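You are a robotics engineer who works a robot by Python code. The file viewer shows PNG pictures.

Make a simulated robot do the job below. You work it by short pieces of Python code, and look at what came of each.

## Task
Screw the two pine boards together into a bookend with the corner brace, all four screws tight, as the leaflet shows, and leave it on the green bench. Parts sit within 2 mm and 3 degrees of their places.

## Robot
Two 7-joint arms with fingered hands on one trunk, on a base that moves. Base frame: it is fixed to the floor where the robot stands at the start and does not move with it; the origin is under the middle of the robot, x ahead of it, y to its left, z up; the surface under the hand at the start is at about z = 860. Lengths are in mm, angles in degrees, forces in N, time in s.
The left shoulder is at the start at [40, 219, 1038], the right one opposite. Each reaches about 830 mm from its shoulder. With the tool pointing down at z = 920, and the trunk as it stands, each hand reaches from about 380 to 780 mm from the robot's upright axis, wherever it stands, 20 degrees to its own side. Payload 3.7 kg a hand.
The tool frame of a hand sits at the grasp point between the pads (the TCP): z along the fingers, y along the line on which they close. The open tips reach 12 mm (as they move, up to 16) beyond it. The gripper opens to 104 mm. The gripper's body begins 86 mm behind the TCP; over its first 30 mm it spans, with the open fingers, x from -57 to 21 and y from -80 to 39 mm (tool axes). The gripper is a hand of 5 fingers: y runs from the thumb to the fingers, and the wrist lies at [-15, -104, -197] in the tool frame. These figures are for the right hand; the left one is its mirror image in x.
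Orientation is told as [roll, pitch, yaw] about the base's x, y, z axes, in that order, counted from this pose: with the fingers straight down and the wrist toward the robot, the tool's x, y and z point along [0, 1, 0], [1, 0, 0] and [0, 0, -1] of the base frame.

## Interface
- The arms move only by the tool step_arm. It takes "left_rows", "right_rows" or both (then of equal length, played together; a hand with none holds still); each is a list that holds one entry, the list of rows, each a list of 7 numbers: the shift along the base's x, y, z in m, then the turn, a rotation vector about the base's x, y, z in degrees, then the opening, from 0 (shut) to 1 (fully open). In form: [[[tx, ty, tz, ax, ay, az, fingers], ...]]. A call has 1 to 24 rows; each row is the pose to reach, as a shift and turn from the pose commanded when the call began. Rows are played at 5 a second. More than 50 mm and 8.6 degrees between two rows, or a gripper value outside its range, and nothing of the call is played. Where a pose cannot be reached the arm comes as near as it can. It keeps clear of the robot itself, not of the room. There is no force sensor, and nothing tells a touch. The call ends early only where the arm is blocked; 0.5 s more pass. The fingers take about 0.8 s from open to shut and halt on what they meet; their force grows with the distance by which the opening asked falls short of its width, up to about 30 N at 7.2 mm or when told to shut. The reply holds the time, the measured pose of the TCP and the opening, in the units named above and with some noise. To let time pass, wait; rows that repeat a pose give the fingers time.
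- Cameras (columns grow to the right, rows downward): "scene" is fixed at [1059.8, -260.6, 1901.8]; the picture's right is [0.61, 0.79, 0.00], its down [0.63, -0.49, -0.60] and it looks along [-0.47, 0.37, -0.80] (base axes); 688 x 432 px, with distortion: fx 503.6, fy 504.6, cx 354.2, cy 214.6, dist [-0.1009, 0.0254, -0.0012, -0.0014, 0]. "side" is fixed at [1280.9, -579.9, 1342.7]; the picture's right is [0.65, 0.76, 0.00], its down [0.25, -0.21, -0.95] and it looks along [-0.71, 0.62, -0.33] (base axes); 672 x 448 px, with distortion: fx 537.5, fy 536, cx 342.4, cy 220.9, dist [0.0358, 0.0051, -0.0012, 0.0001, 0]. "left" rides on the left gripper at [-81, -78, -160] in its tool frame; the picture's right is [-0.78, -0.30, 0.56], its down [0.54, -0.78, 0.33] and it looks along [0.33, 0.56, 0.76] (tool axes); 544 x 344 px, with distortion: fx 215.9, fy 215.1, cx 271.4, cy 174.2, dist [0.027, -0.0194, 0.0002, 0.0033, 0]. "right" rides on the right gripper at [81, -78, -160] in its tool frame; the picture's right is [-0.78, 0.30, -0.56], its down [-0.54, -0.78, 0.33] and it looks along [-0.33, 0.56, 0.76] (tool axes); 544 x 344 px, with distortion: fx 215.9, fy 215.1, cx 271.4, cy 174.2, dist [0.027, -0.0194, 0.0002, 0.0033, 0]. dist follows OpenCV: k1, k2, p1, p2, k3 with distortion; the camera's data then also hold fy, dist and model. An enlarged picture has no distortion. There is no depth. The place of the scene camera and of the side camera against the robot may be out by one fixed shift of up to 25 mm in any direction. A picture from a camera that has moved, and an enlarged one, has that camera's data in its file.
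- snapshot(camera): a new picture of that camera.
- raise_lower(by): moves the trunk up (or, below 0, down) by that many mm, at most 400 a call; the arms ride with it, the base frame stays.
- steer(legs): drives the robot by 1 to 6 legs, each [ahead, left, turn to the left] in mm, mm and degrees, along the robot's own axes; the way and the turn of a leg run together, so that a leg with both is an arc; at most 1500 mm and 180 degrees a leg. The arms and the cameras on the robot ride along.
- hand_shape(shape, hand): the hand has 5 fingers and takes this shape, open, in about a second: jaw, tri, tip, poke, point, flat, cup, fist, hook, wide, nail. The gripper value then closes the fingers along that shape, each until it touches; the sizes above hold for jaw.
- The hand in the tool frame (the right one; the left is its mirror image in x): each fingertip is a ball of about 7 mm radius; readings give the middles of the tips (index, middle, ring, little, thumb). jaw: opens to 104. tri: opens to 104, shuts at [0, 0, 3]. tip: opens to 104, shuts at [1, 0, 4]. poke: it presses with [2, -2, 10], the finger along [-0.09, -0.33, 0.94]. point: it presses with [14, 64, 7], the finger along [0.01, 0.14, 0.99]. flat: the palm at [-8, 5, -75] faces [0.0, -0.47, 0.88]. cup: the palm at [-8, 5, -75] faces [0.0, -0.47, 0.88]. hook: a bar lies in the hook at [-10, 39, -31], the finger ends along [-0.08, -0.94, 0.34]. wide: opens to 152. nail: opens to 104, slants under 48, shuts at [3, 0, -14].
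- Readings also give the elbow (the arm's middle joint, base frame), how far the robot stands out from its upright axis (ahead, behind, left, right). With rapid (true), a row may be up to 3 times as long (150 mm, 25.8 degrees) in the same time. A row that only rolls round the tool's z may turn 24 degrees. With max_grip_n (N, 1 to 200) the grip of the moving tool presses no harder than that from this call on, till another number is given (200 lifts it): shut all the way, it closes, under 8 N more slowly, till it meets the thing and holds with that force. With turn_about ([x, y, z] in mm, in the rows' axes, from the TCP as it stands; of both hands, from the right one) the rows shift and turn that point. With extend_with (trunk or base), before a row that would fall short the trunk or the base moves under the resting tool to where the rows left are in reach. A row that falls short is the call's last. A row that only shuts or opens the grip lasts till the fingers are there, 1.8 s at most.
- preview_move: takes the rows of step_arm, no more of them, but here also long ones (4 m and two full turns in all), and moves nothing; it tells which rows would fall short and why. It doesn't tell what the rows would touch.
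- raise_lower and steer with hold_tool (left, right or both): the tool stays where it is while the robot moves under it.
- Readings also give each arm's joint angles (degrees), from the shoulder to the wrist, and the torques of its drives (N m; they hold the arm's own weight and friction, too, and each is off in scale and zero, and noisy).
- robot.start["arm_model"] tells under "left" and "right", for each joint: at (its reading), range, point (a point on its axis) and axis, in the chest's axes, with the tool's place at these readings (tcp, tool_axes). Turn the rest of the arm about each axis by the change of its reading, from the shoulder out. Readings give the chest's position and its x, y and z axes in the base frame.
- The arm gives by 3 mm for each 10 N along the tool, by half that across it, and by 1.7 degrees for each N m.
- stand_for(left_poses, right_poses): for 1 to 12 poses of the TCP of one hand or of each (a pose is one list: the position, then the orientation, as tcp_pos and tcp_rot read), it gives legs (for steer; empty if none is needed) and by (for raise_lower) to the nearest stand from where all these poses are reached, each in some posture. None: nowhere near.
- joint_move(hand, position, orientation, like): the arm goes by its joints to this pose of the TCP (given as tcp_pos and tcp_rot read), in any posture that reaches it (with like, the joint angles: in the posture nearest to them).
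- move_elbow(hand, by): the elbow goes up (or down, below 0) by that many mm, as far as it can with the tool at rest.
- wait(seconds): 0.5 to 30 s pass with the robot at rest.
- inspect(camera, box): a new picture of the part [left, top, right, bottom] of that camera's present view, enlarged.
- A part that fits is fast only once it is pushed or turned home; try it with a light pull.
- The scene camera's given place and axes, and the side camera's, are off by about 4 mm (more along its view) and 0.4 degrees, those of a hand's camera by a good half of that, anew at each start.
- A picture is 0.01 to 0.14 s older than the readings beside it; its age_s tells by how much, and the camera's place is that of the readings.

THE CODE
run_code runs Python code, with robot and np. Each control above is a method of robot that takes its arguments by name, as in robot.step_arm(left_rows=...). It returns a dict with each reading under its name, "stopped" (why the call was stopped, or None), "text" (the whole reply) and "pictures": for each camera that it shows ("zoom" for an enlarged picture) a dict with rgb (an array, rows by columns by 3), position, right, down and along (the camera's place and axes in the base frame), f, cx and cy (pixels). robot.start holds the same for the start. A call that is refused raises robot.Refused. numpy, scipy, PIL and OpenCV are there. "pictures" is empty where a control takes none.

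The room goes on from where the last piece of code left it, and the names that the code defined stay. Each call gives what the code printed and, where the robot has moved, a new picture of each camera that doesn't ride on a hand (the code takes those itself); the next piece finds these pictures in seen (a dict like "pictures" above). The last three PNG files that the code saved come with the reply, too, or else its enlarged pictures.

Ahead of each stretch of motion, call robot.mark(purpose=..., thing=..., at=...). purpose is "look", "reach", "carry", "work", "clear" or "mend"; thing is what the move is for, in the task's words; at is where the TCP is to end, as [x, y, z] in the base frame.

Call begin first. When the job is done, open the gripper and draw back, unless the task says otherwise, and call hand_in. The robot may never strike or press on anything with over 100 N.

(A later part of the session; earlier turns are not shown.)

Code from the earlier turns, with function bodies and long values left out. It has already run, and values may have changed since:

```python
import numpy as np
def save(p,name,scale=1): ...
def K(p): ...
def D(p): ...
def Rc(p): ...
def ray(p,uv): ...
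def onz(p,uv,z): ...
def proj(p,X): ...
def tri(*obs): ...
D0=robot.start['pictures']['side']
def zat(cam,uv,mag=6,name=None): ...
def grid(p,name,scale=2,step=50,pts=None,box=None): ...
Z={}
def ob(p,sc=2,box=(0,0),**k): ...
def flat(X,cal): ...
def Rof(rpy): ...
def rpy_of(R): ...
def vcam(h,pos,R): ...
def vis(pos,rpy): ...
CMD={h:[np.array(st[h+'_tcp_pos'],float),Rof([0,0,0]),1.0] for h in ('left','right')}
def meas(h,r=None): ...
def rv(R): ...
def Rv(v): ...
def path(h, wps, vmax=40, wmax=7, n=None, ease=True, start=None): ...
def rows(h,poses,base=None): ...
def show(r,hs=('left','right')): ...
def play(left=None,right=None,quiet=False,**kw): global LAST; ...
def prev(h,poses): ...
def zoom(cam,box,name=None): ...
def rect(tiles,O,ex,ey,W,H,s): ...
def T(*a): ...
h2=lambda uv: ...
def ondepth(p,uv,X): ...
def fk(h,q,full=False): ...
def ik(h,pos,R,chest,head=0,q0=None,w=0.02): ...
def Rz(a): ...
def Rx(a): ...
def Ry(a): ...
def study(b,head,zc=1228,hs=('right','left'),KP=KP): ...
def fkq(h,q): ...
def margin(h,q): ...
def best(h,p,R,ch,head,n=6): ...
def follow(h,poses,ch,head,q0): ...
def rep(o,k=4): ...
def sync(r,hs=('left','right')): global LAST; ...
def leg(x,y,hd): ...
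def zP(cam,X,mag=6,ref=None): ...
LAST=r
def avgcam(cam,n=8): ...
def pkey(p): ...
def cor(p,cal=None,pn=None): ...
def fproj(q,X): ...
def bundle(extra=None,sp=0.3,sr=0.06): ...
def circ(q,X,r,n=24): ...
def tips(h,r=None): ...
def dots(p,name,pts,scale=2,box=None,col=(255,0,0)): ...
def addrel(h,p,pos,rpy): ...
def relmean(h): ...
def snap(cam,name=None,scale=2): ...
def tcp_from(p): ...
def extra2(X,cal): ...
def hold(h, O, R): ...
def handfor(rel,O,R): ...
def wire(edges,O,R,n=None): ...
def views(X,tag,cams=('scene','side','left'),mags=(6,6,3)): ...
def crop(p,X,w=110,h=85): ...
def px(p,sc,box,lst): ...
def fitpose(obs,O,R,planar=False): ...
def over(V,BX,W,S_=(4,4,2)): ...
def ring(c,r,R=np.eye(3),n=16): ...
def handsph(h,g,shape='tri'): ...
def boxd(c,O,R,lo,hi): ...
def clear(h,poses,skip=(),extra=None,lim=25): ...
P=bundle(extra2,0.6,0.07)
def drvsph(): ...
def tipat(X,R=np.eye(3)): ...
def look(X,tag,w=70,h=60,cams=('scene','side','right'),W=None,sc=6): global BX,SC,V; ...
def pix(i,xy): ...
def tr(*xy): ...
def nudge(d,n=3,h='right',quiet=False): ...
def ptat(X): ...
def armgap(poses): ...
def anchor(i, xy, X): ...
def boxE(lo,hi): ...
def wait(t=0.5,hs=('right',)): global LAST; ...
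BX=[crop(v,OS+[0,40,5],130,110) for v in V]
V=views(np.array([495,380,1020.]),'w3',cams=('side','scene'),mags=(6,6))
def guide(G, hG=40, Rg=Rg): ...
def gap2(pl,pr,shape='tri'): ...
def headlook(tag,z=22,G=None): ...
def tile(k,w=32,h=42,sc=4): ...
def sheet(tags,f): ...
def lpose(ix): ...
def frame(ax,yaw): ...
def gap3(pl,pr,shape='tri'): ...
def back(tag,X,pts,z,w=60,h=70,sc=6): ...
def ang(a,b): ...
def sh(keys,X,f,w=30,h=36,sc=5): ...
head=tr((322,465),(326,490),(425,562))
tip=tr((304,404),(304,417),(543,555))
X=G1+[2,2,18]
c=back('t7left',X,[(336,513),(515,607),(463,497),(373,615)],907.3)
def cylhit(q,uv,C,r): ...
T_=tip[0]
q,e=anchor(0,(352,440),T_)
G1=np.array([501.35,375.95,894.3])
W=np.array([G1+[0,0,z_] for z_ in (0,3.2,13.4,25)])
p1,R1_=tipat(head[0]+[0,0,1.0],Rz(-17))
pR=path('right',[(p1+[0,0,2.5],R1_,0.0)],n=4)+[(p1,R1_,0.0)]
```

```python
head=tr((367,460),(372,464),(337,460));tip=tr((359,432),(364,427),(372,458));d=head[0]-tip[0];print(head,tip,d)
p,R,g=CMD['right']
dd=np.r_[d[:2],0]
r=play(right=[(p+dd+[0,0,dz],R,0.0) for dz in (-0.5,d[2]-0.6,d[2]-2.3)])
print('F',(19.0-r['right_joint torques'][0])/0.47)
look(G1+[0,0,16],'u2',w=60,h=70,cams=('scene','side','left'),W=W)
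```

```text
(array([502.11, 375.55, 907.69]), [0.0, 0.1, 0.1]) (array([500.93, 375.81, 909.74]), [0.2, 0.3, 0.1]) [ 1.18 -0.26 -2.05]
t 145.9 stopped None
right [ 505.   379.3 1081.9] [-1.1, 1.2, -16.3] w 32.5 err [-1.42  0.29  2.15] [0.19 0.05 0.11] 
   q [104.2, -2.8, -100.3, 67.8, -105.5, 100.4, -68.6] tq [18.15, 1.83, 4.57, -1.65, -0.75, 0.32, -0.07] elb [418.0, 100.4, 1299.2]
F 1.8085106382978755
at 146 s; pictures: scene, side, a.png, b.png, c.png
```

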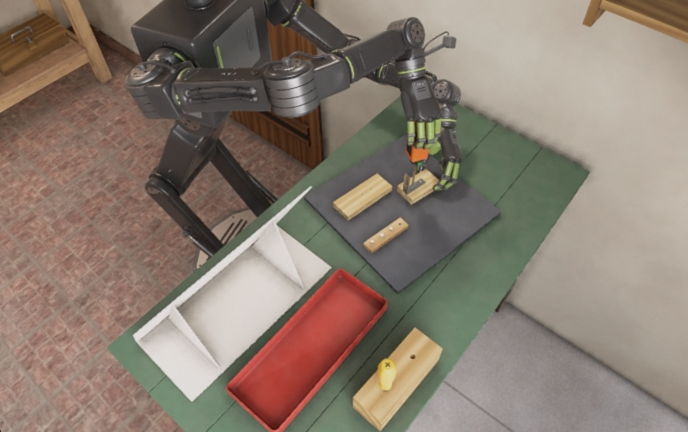

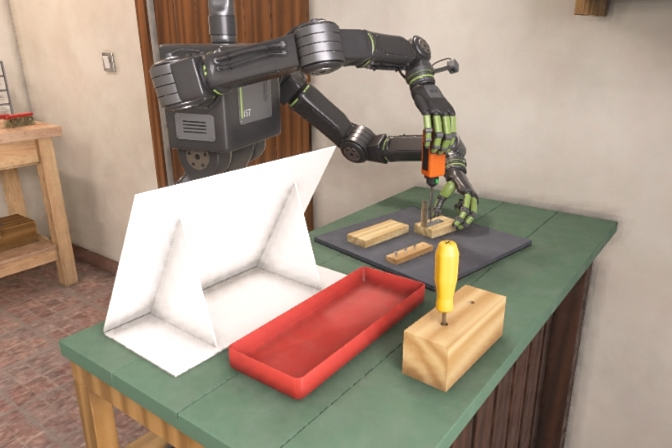

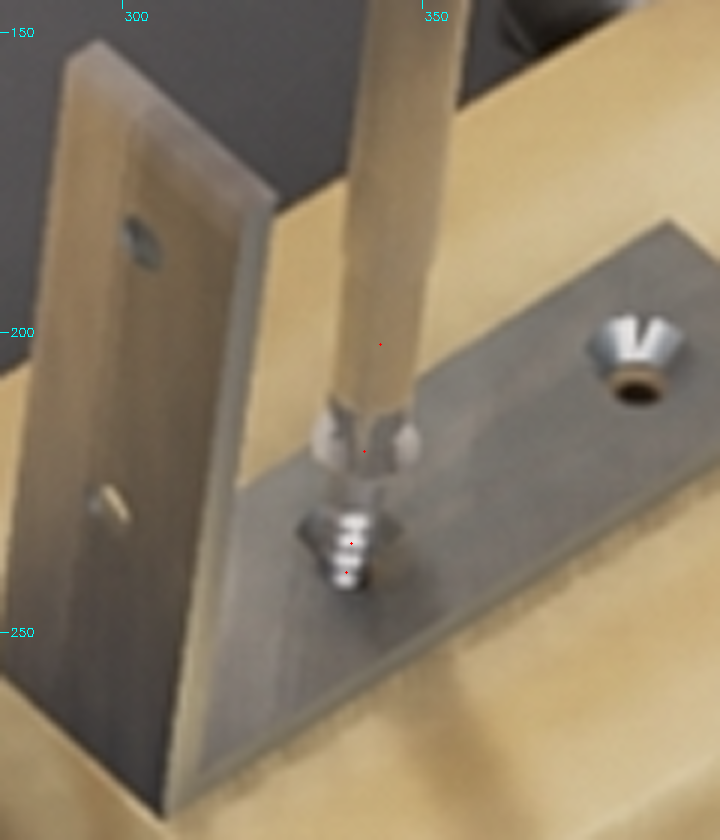

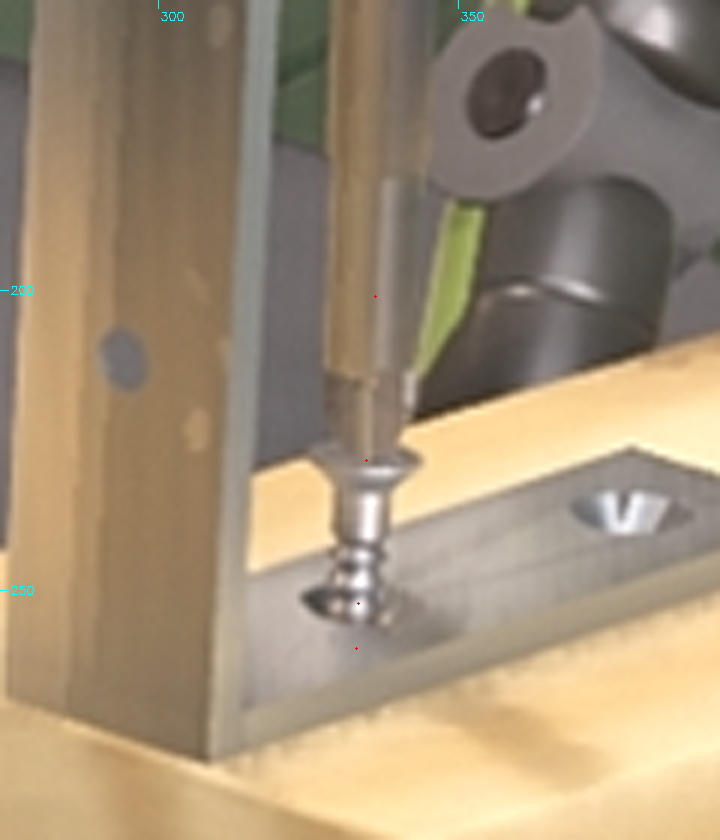

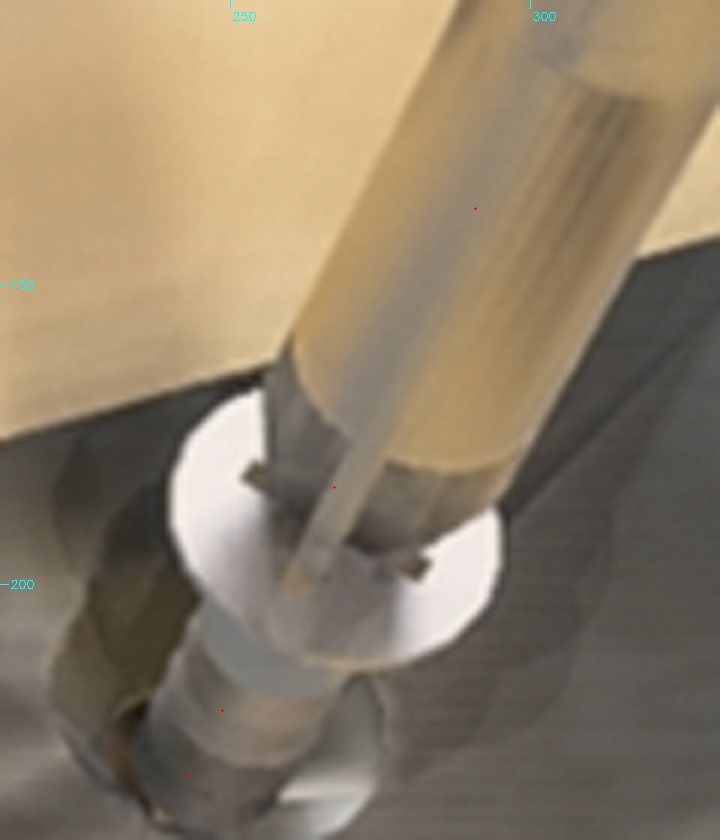

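```python
print(tr((364,441),(366,457),(335,528))[0]-G1)
p,R,g=CMD['right'];cB=p.copy();RB=R;z0=LAST['right_tcp_pos'][2]
def Fz(r): return round((19.0-r['right_joint torques'][0])/0.47,1)
tgt=p+[1.3,-0.4,-14]
robot.mark(purpose='work',thing='drive the first screw',at=[float(x) for x in tgt])
r=play(right=[(p+[0.9,-0.6,-3.5],R,0.0),(tgt,R,0.0)]);print('F',Fz(r))
Za=zP('side',G1+[0,0,16],6,D0)
r2=robot.wait(seconds=0.5);print('F2',Fz(r2),r2['right_tcp_pos'],r2['time_s'])
Zb=zP('side',G1+[0,0,16],6,D0)
adv=z0-r2['right_tcp_pos'][2];print('adv',adv)
if adv<4.0:
    print('no advance; easing');play(right=[(p+[0.8,-0.5,-0.5],R,0.0)])
else:
    play(right=[(p+[1.0,-0.5,-10.3],R,0.0)])
look(G1+[0,0,16],'u3',w=60,h=70,cams=('scene','side'),W=W)
Z['Za']=Za;Z['Zb']=Zb;sh(['Za','Zb'],G1+[0,0,14],'c.png',w=50,h=60,sc=6)
```

```text
[-0.81  0.65 13.26]
t 146.8 stopped None
right [ 506.9  378.9 1079.2] [-0.7, 0.6, -16.2] w 33.2 err [-0.82  0.29 13.45] [ 0.4  -0.64  0.21] 
   q [102.1, -2.5, -97.5, 67.5, -109.2, 102.1, -69.2] tq [6.44, 0.08, 0.35, 0.14, 1.29, -0.33, -0.11] elb [425.2, 100.9, 1290.4]
F 26.7
F2 20.8 [505.9, 378.7, 1077.1] 147.7
adv 4.800000000000182
t 148.8 stopped None
right [ 508.6  380.3 1075.9] [-1.1, 1.0, -16.1] w 33.1 err [1.18 1.79 6.45] [ 0.13 -0.14  0.31] 
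   q [101.9, -2.4, -97.7, 67.7, -109.0, 101.9, -69.4] tq [14.65, 1.19, 3.53, -0.29, -0.1, 0.19, 0.08] elb [424.0, 100.9, 1287.1]
at 149 s; pictures: scene, side, a.png, b.png, c.png
```

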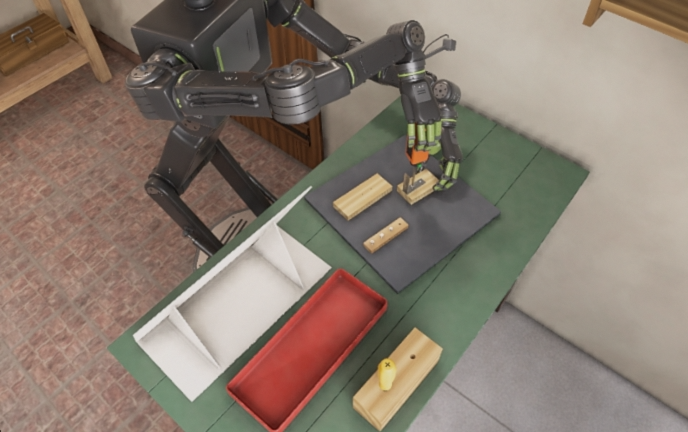

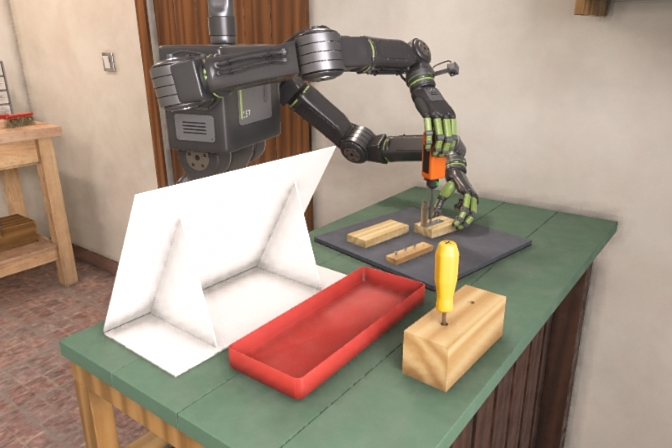

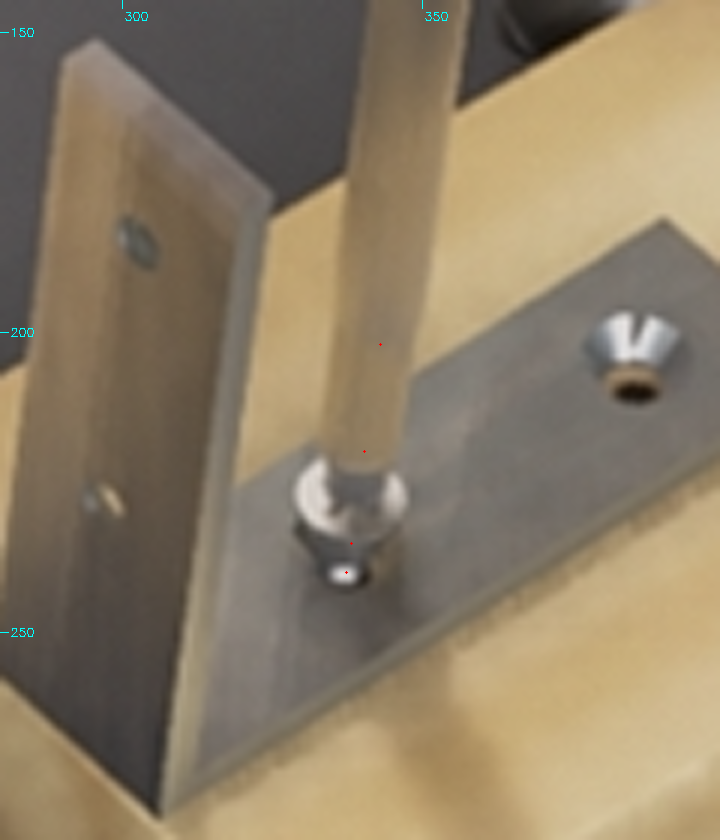

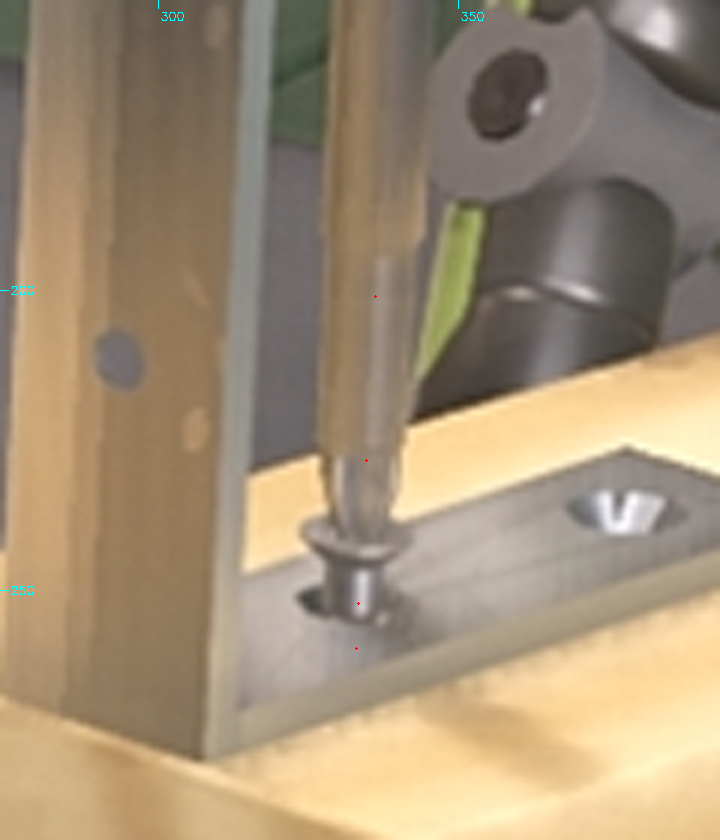

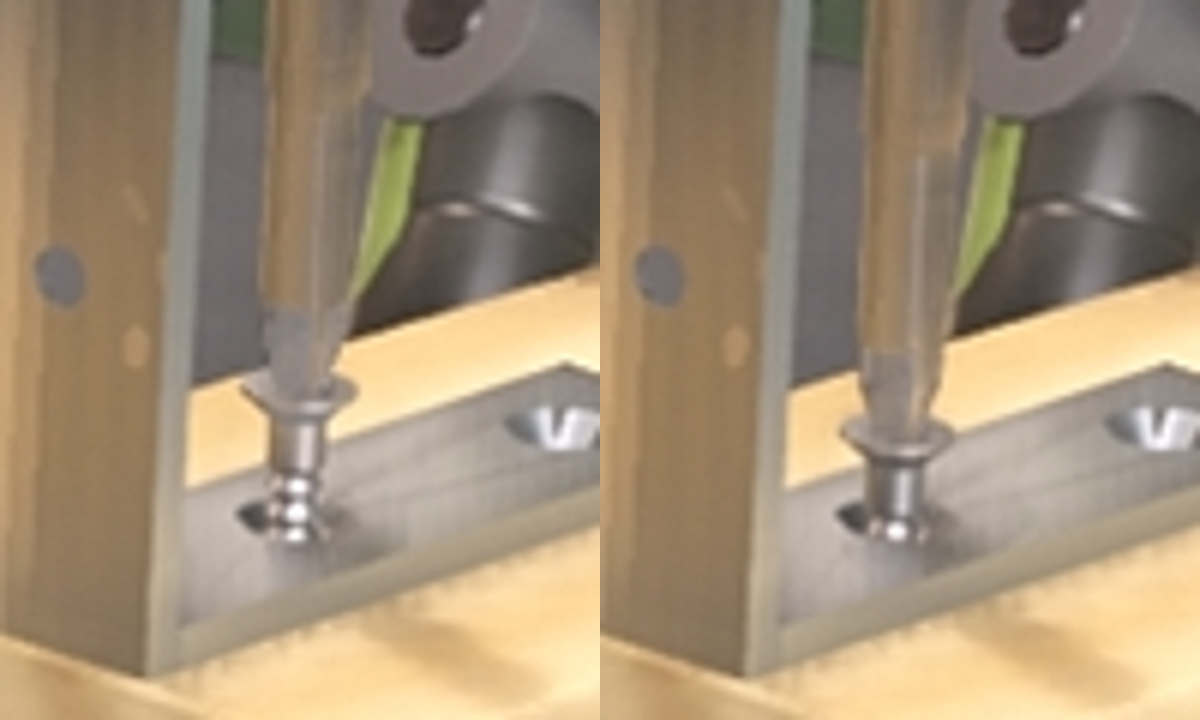

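```python
print(tr((351,495),(356,537))[0]-G1)
o=np.array([1.0,-0.5,0])
zs=[-18.5,-19.3,-20.0,-20.6,-21.2,-8.5,-3,6,14,18]
robot.mark(purpose='work',thing='drive the first screw nearly home',at=[float(x) for x in cB+o+[0,0,-21]])
r=play(right=[(cB+o+[0,0,z],RB,0.0) for z in zs]);print('F',Fz(r))
look(G1+[0,0,18],'u4',w=60,h=70,cams=('scene','side','left'),W=W)
```

```text
[-0.76  0.22  7.67]
t 151.0 stopped None
right [ 508.   378.4 1097.4] [-1.2, 1.0, -16.3] w 32.6 err [ 0.58 -0.11 -0.35] [ 0.04 -0.11  0.11] 
   q [104.3, -2.5, -96.6, 66.8, -107.4, 103.5, -70.7] tq [18.98, 1.27, 5.25, -1.32, -0.95, 0.46, -0.06] elb [421.5, 98.7, 1301.0]
F 0.0
at 151 s; pictures: scene, side, a.png, b.png, c.png
```

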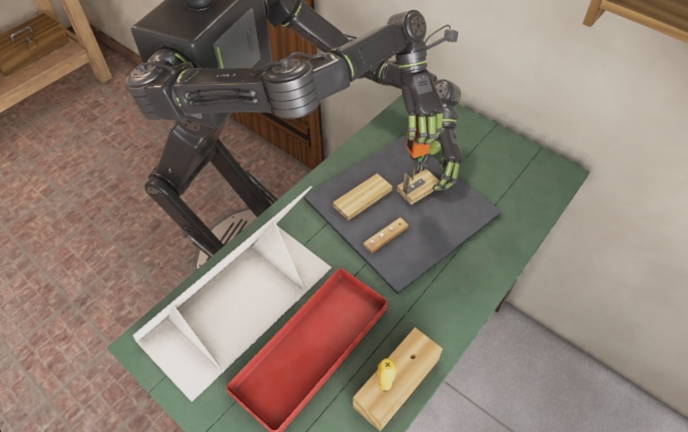

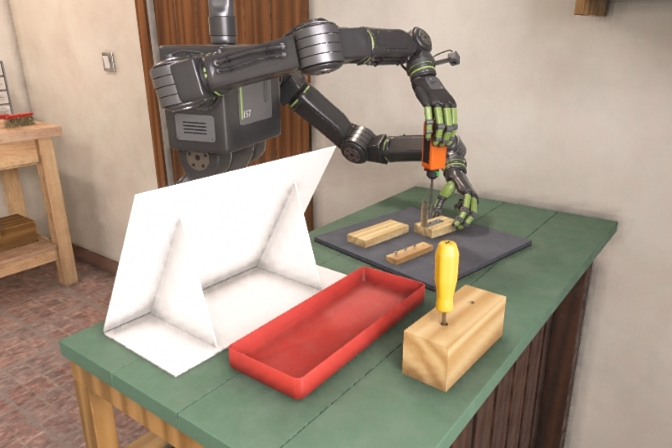

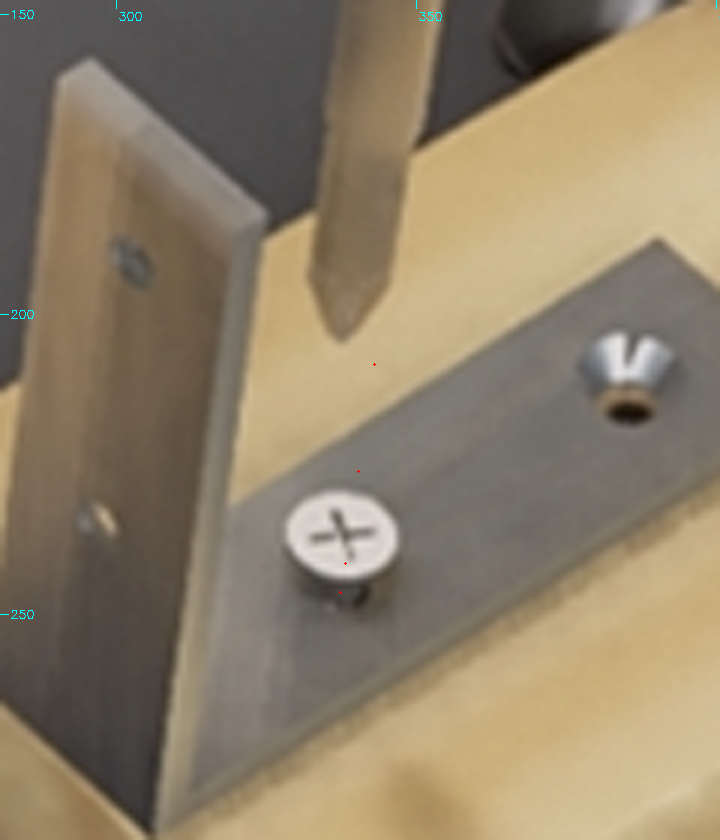

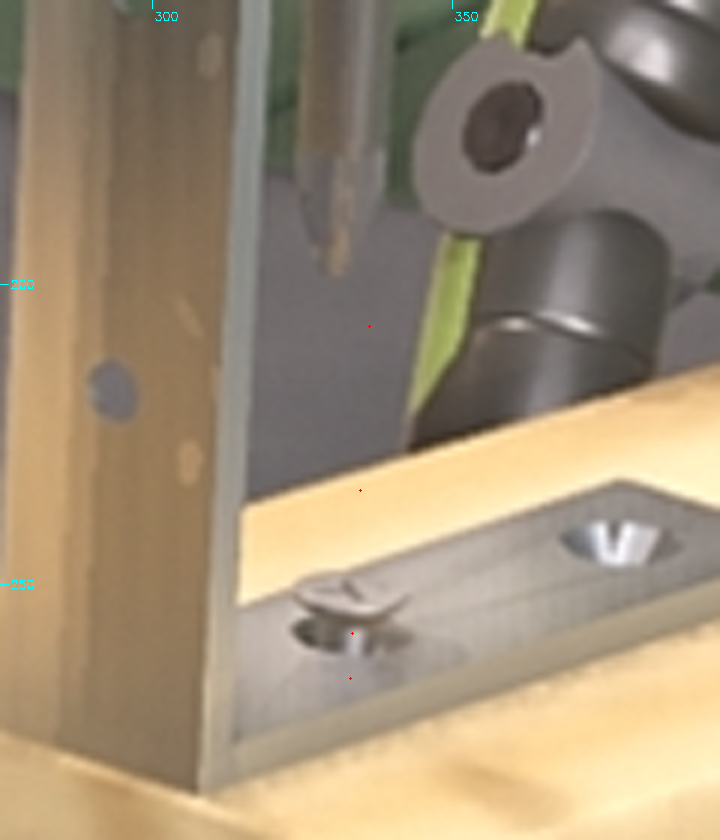

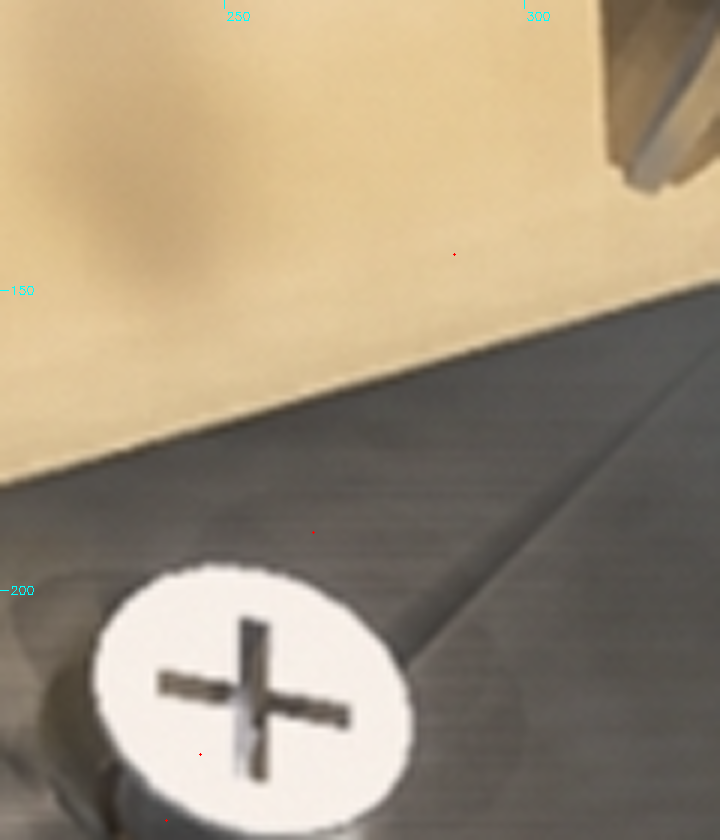

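```python
h1=tr((343,535),(351,597),(254,700));tip=tr((342,340),(334,273),(652,178));print(h1,tip)
c=back('u4left',G1+[0,0,18],[(160,683),(350,718),(255,620),(257,780)],h1[0][2]);print('cross1',ang(c[0],c[1]),ang(c[2],c[3]))
print('G2',onz(cor(V[0]),pix(0,(629,410)),894.3))
print(LAST['chest position'],LAST['robot x, y, heading'],LAST['right_fingertips'])
relD=hold('right',tip[0],Rz(-17));print(relD[0])
look((P['s2']+P['s4'])/2,'u5',w=110,h=70,cams=('scene','side','left'),W=np.array([P[k] for k in ('s2','s3','s4')]),sc=6)
```

```text
(array([501.08, 375.65, 900.29]), [0.2, 0.3, 0.2]) (array([500.2 , 373.19, 923.13]), [0.3, 0.3, 0.4])
cross1 (59.8, 4.7) (61.8, 4.8)
G2 [501.36 403.96 894.3 ]
[31.4, 98.6, 1223.9] [28.0, 95.2, 28.7] [[6.5, 26.5, 4.3], [-10.4, 28.0, 4.0], [-27.8, 27.9, 0.0], [-43.1, 23.8, -12.3], [-1.8, -24.7, 2.8]]
[ -3.28  -2.07 174.81]
at 151 s; pictures: a.png, b.png, c.png
```

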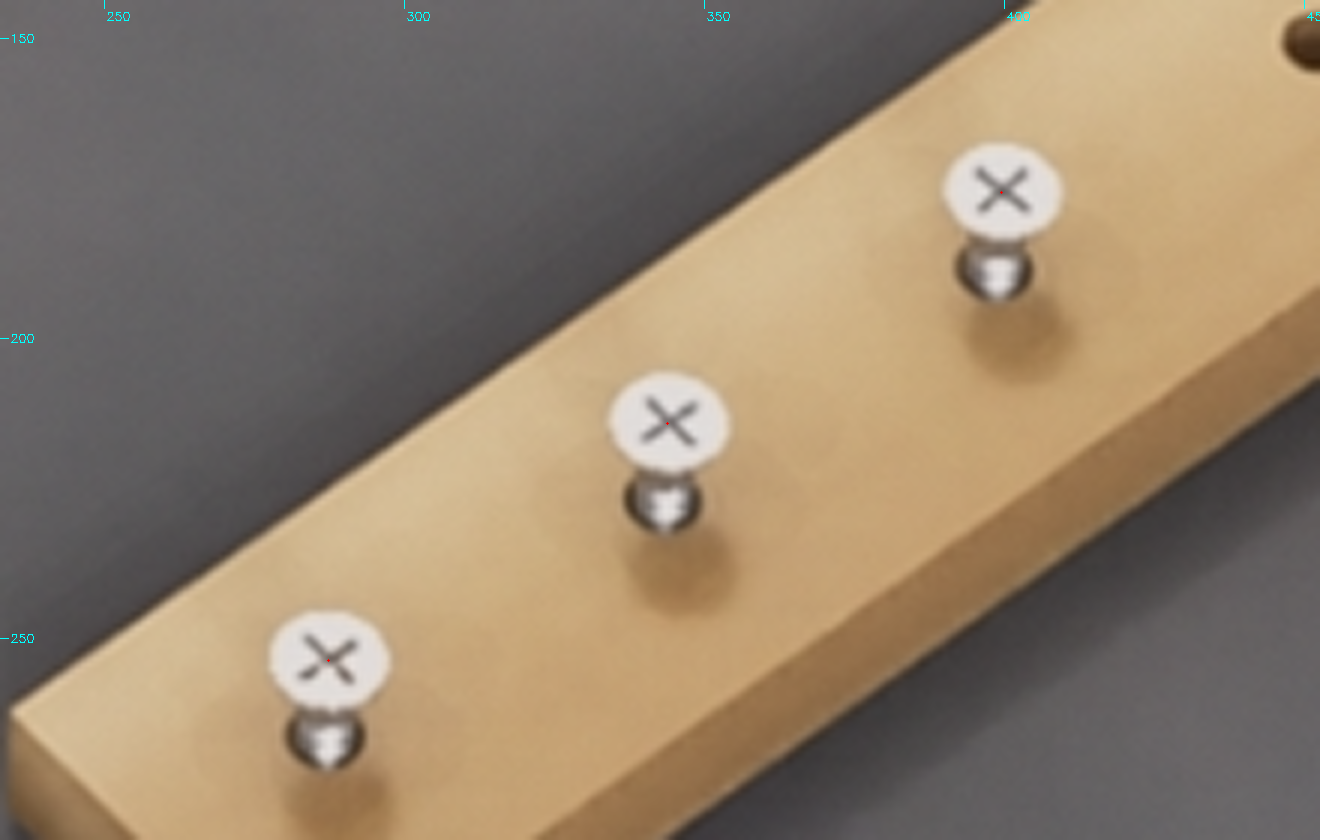

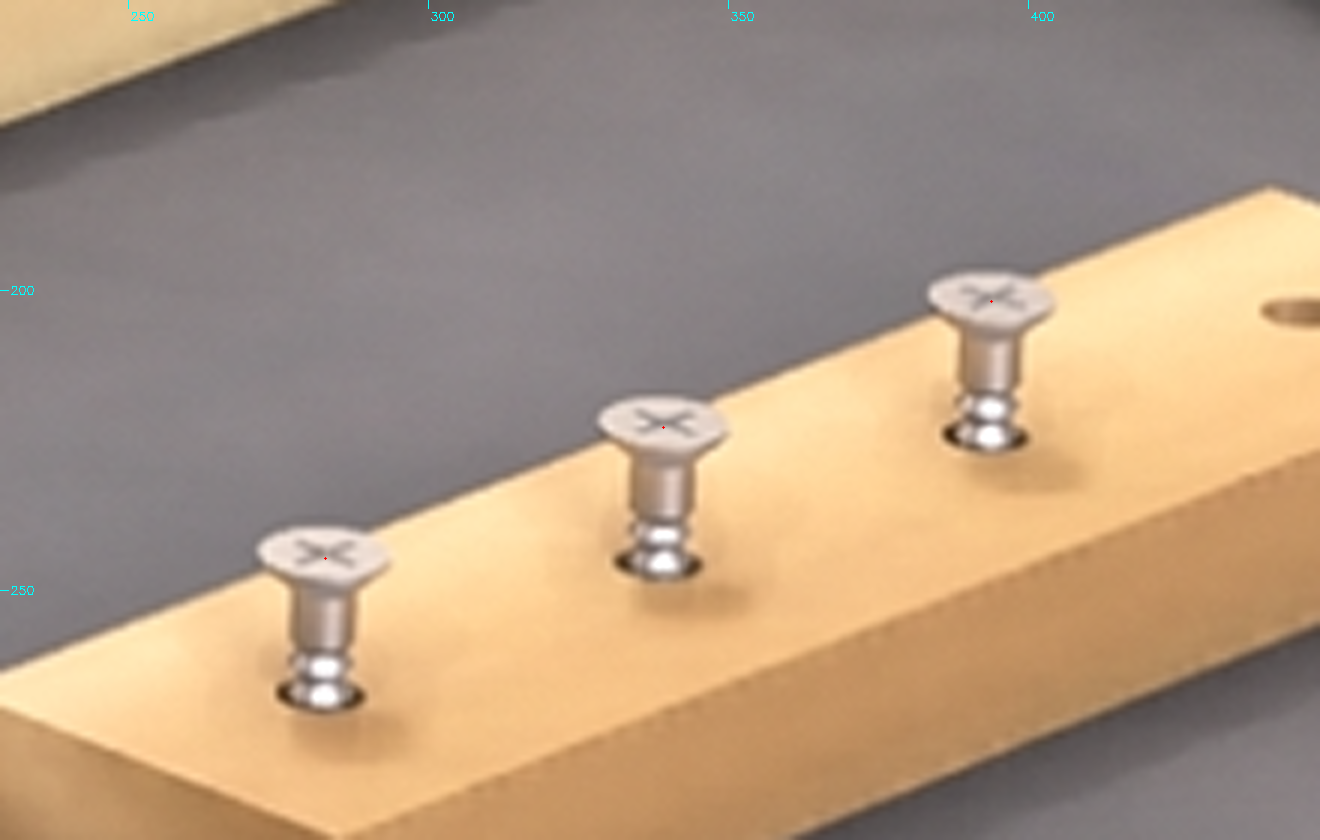

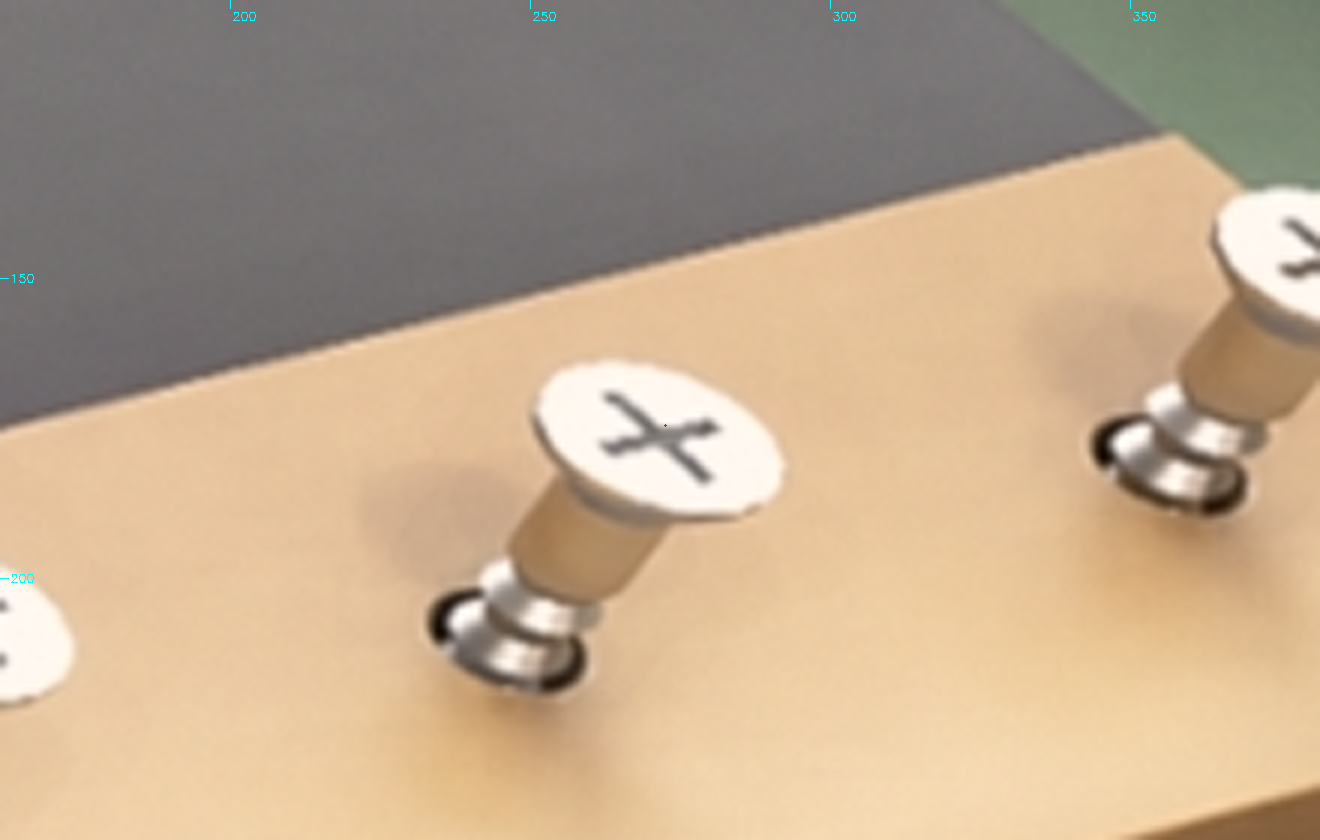

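```python
look(tip[0]+[0,0,4],'u6',w=50,h=60,cams=('left',))
p1,R1_=tipat(P['s2']+[0,0,3],Rz(13.5))
pm,Rm=tipat([535,352,930],Rz(-8));pn_,Rn_=tipat(P['s2']+[-1,8,16],Rz(12))
pR=path('right',[(pm,Rm,0.0),(pn_,Rn_,0.0),(p1,R1_,0.0)],vmax=32,wmax=6)
clear('right',pR,extra=drvsph());prev('right',pR);print(len(pR),p1)
```

```text
clearance right {'brace': (13.4, 0, [-3.7237130541114447, -2.4577446980819664, 154.8145482814187]), 'strip': (0.9, 6, [-3.303720228899738, -2.0934081397375444, 173.8064114048467]), 'mat': (21.6, 6, [-3.303720228899738, -2.0934081397375444, 173.8064114048467])}
every row is in reach
right fingertips at the last pose, as now bent (base frame): [[591.0, 271.0, 1068.0], [596.0, 254.0, 1068.0], [601.0, 238.0, 1073.0], [600.0, 222.0, 1085.0], [544.0, 250.0, 1071.0]]
7 [ 567.87  258.04 1071.02]
at 151 s; pictures: scene, side, a.png
```

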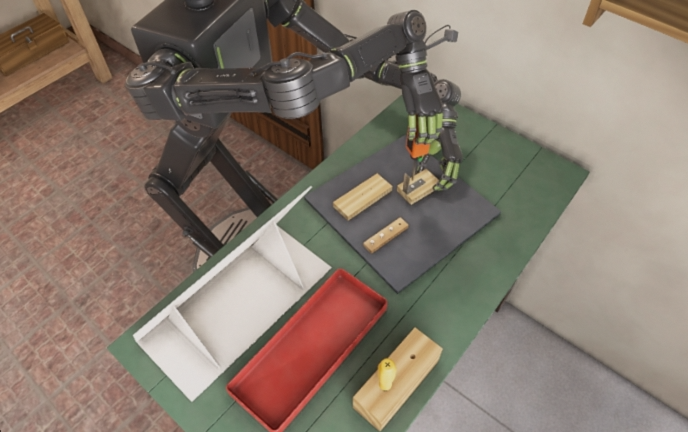

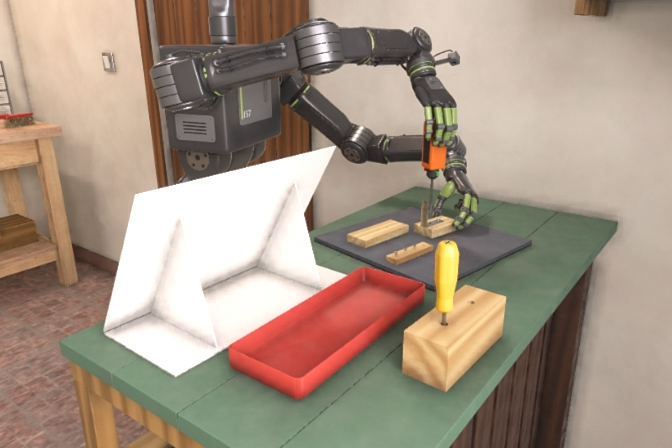

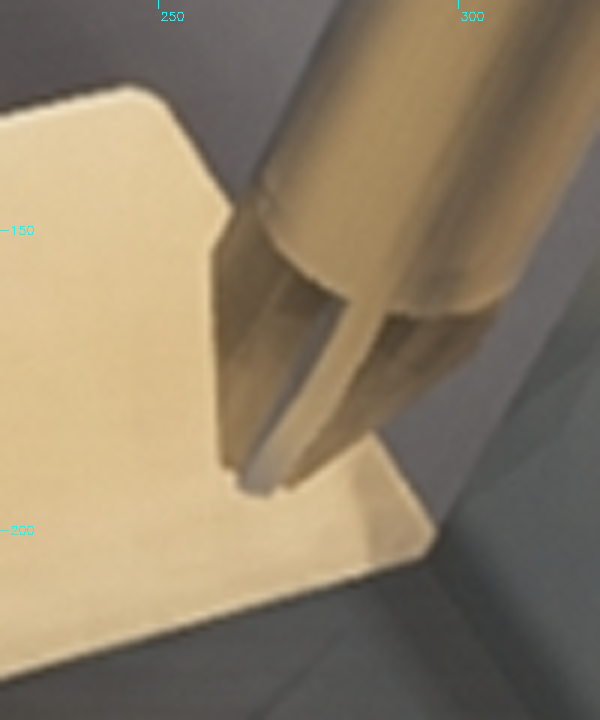

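```python
T_=tip[0]
q,e=anchor(0,(266,474),T_);print(e)
bl=[cylhit(q,pix(0,xy),T_,3.0) for xy in ((367,308),(349,357))];print(bl)
ph=np.mean([b[0] for b in bl]);yaw=-17+(91.5-ph);print(yaw)
p1,R1_=tipat(P['s2']+[0,0,3.5],Rz(yaw))
pm,Rm=tipat([537,354,930],Rz(-5));pn_,Rn_=tipat(P['s2']+[-1,8,16],Rz(yaw-2))
pR=path('right',[(pm,Rm,0.0),(pn_,Rn_,0.0),(p1,R1_,0.0)],vmax=32,wmax=6.5)
clear('right',pR,extra=drvsph());prev('right',pR);print(len(pR),p1)
robot.mark(purpose='reach',thing='the second screw',at=[float(x) for x in p1])
play(right=pR)
look(P['s2']+[0,0,4],'v1',w=50,h=50,cams=('scene','side','left'),W=np.array([P['s2'],P['s2']+[0,0,3.5]]))
```

```text
[2.74 0.77]
[(43.2, 9.6), (46.1, 8.0)]
29.849999999999994
clearance right {'brace': (14.2, 0, [-3.7237130541114447, -2.4577446980819664, 154.8145482814187]), 'strip': (1.4, 8, [-3.303720228899738, -2.0934081397375444, 173.8064114048467]), 'mat': (22.1, 8, [-3.303720228899738, -2.0934081397375444, 173.8064114048467])}
every row is in reach
right fingertips at the last pose, as now bent (base frame): [[584.0, 278.0, 1069.0], [594.0, 263.0, 1069.0], [602.0, 249.0, 1073.0], [606.0, 234.0, 1086.0], [544.0, 245.0, 1072.0]]
9 [ 565.4   258.7  1071.52]
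t 153.8 stopped None
right [ 565.1  258.5 1074.3] [-1.1, 1.4, 30.4] w 32.6 err [-0.3  -0.2   2.78] [-0.01  0.34 -0.04] 
   q [102.5, 35.5, -96.9, 101.3, -113.3, 74.2, -111.8] tq [17.04, -1.18, 7.44, -1.02, -0.96, -0.39, -0.02] elb [479.9, -98.3, 1285.0]
at 154 s; pictures: scene, side, a.png, b.png, c.png
```

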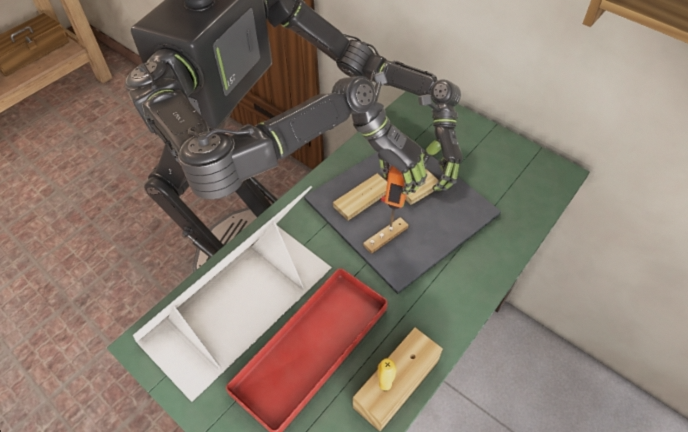

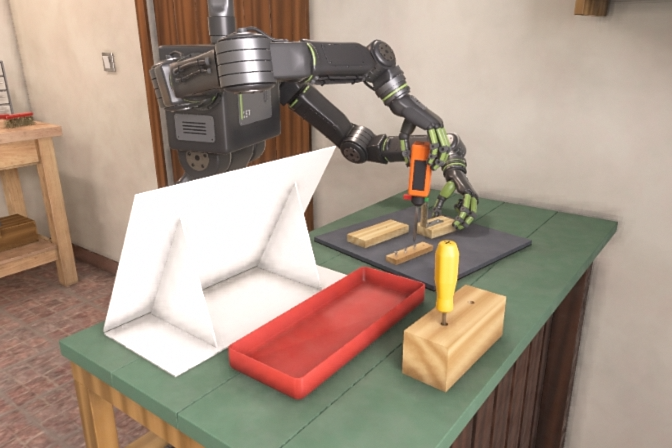

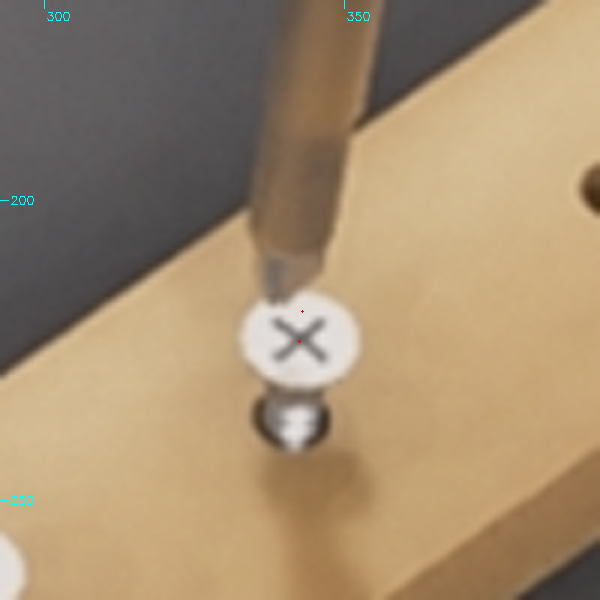

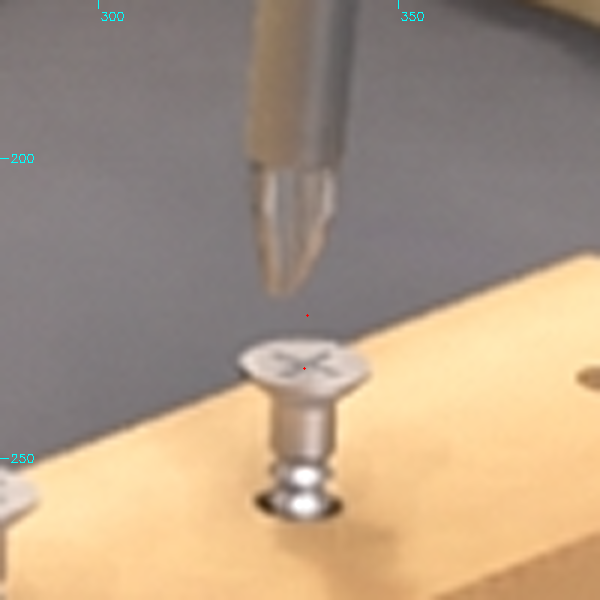

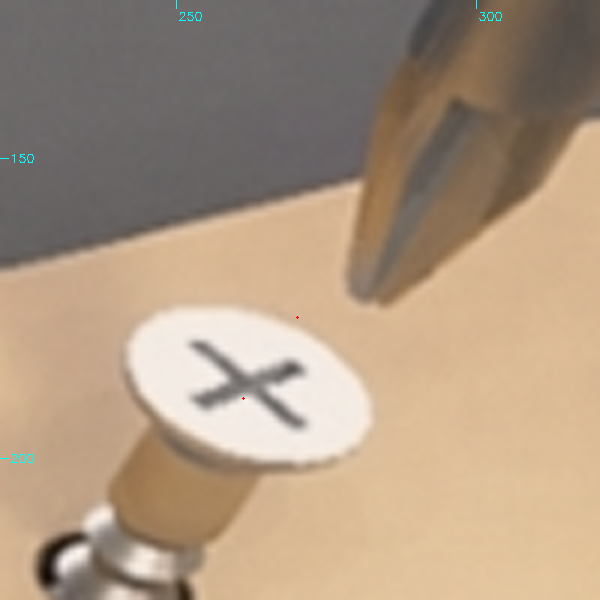

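```python
head=tr((300,340),(305,364),(248,385));tip=tr((279,300),(281,293),(369,295));d=head[0]-tip[0];print(head,tip,d)
Vs,BXs=V,BX
q,e=anchor(2,(371,292),tip[0])
print([cylhit(q,pix(2,xy),tip[0],3.0) for xy in ((462,103),(430,160))])
def axis_pics(T_,tag):
    a=zP('side',T_+[0,0,42],6,D0);b=zP('left',T_+[0,0,42],3)
    Z[tag+'side']=a;Z[tag+'left']=b
    Wv=np.array([T_+[0,0,z] for z in (0,20,40,60,80)])
    dots(a,'a.png',proj(cor(a),Wv),scale=4,box=(276,104,396,344));dots(b,'b.png',proj(cor(b),Wv),scale=2)
    print(np.round((proj(cor(a),Wv)-[276,104]+.5)*4-.5),np.round((proj(cor(b),Wv)+.5)*2-.5))
axis_pics(tip[0],'ax')
```

```text
(array([564.5 , 249.69, 893.77]), [0.0, 0.0, 0.0]) (array([563.4 , 248.45, 898.31]), [0.0, 0.0, 0.0]) [ 1.11  1.23 -4.54]
[(14.9, 9.1), (18.0, 6.9)]
[[219. 918.]
 [229. 713.]
 [238. 506.]
 [248. 297.]
 [257.  85.]] [[406. 541.]
 [462. 458.]
 [525. 364.]
 [599. 255.]
 [684. 127.]]
at 154 s; pictures: a.png, b.png
```

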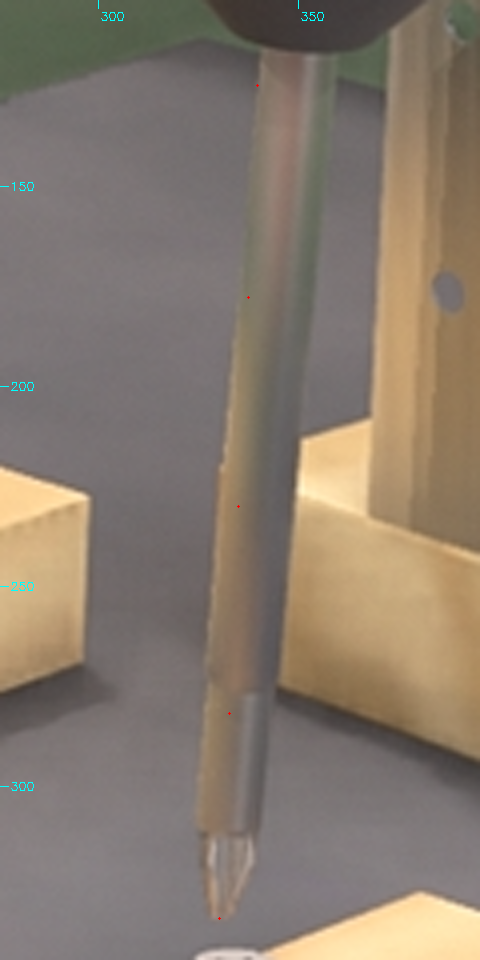

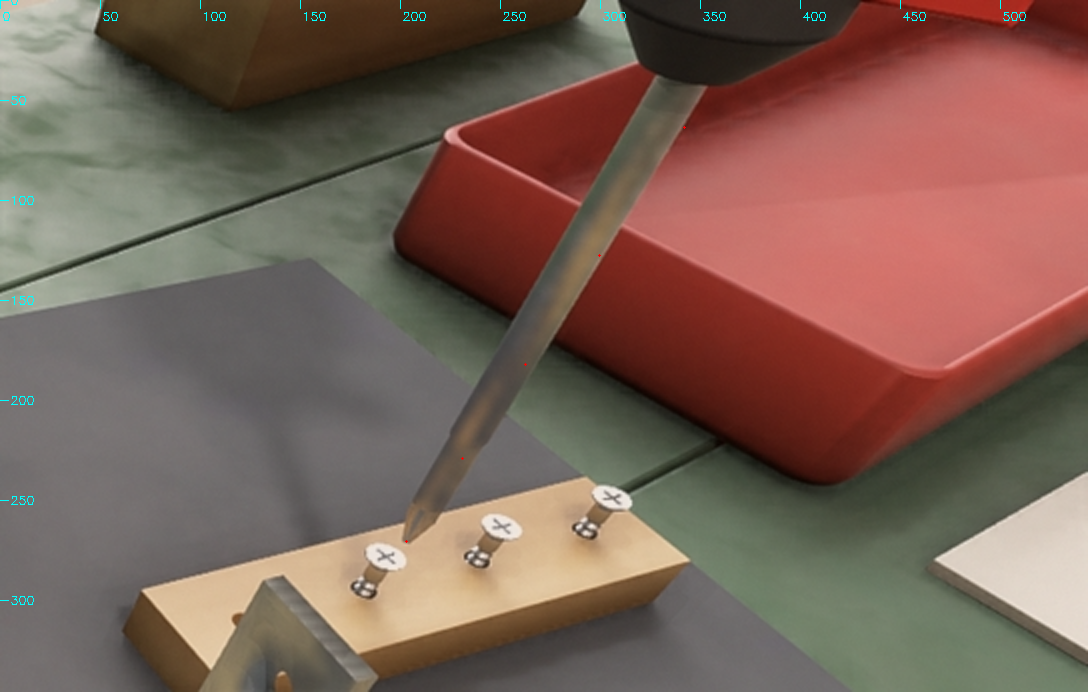

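```python
def axis_from(tag,s_top,s_bot,l_top,l_bot):
    a=cor(Z[tag+'side']);b=cor(Z[tag+'left'])
    f=lambda xy:((xy[0]+.5)/4-.5+276,(xy[1]+.5)/4-.5+104);g=lambda xy:((xy[0]+.5)/2-.5,(xy[1]+.5)/2-.5)
    n1=np.cross(ray(a,f(s_top))[1],ray(a,f(s_bot))[1]);n2=np.cross(ray(b,g(l_top))[1],ray(b,g(l_bot))[1])
    ax=np.cross(n1,n2);ax/=np.linalg.norm(ax);ax*=np.sign(ax[2]);print('tilt x,y',np.degrees(np.arcsin(ax[:2])));return ax
ax=axis_from('ax',(296,85),(221,918),(678,88),(406,541))
def cylhit2(q,uv,C,ax,r):
    F=frame(ax,0);o,dv=ray(q,uv);o=F.T@(o-C);dv=F.T@dv
    a=dv[:2]@dv[:2];b=2*dv[:2]@o[:2];c_=o[:2]@o[:2]-r*r
    t=(-b-np.sqrt(b*b-4*a*c_))/(2*a);X=o+t*dv;return round(float(np.degrees(np.arctan2(X[1],X[0]))%90),1),round(float(X[2]),1)
q,e=anchor(2,(371,292),tip[0])
print([cylhit2(q,pix(2,xy),tip[0],ax,3.0) for xy in ((462,103),(430,160))])
q,e=anchor(1,(281,293),tip[0])
print([cylhit2(q,pix(1,xy),tip[0],ax,3.0) for xy in ((270,190),(328,190))])
```

```text
tilt x,y [ 3.1  -0.02]
[(22.9, 9.0), (24.0, 6.8)]
[(16.5, 7.8), (88.4, 7.9)]
at 154 s; pictures: none, as the robot has not moved
```

```python
relD=hold('right',tip[0],frame(ax,yaw));print(relD[0])
yaw=14.5
p1,R1_=tipat(head[0]+[0,0,1.3],Rz(yaw));print(p1,rpy_of(R1_))
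robot.mark(purpose='reach',thing='the second screw',at=[float(x) for x in p1])
play(right=path('right',[(p1+[0,0,1],R1_,0.0)],n=3)+[(p1,R1_,0.0)])
look(P['s2']+[0,0,4],'v2',w=50,h=50,cams=('scene','side','left'),W=np.array([head[0],head[0]+[0,0,1.3]]))
```

```text
[ -3.99  -3.6  173.44]
[ 560.14  261.58 1068.13] [-2.86 -1.56 15.05]
t 154.9 stopped None
right [ 558.6  261.1 1070.8] [-2.8, -1.6, 14.9] w 32.6 err [-1.54 -0.48  2.67] [ 0.06 -0.02 -0.15] 
   q [103.1, 29.7, -98.9, 101.9, -118.4, 85.3, -92.9] tq [17.21, -0.71, 6.98, -1.26, -1.16, 0.08, -0.06] elb [481.8, -66.9, 1285.6]
at 155 s; pictures: scene, side, a.png, b.png, c.png
```

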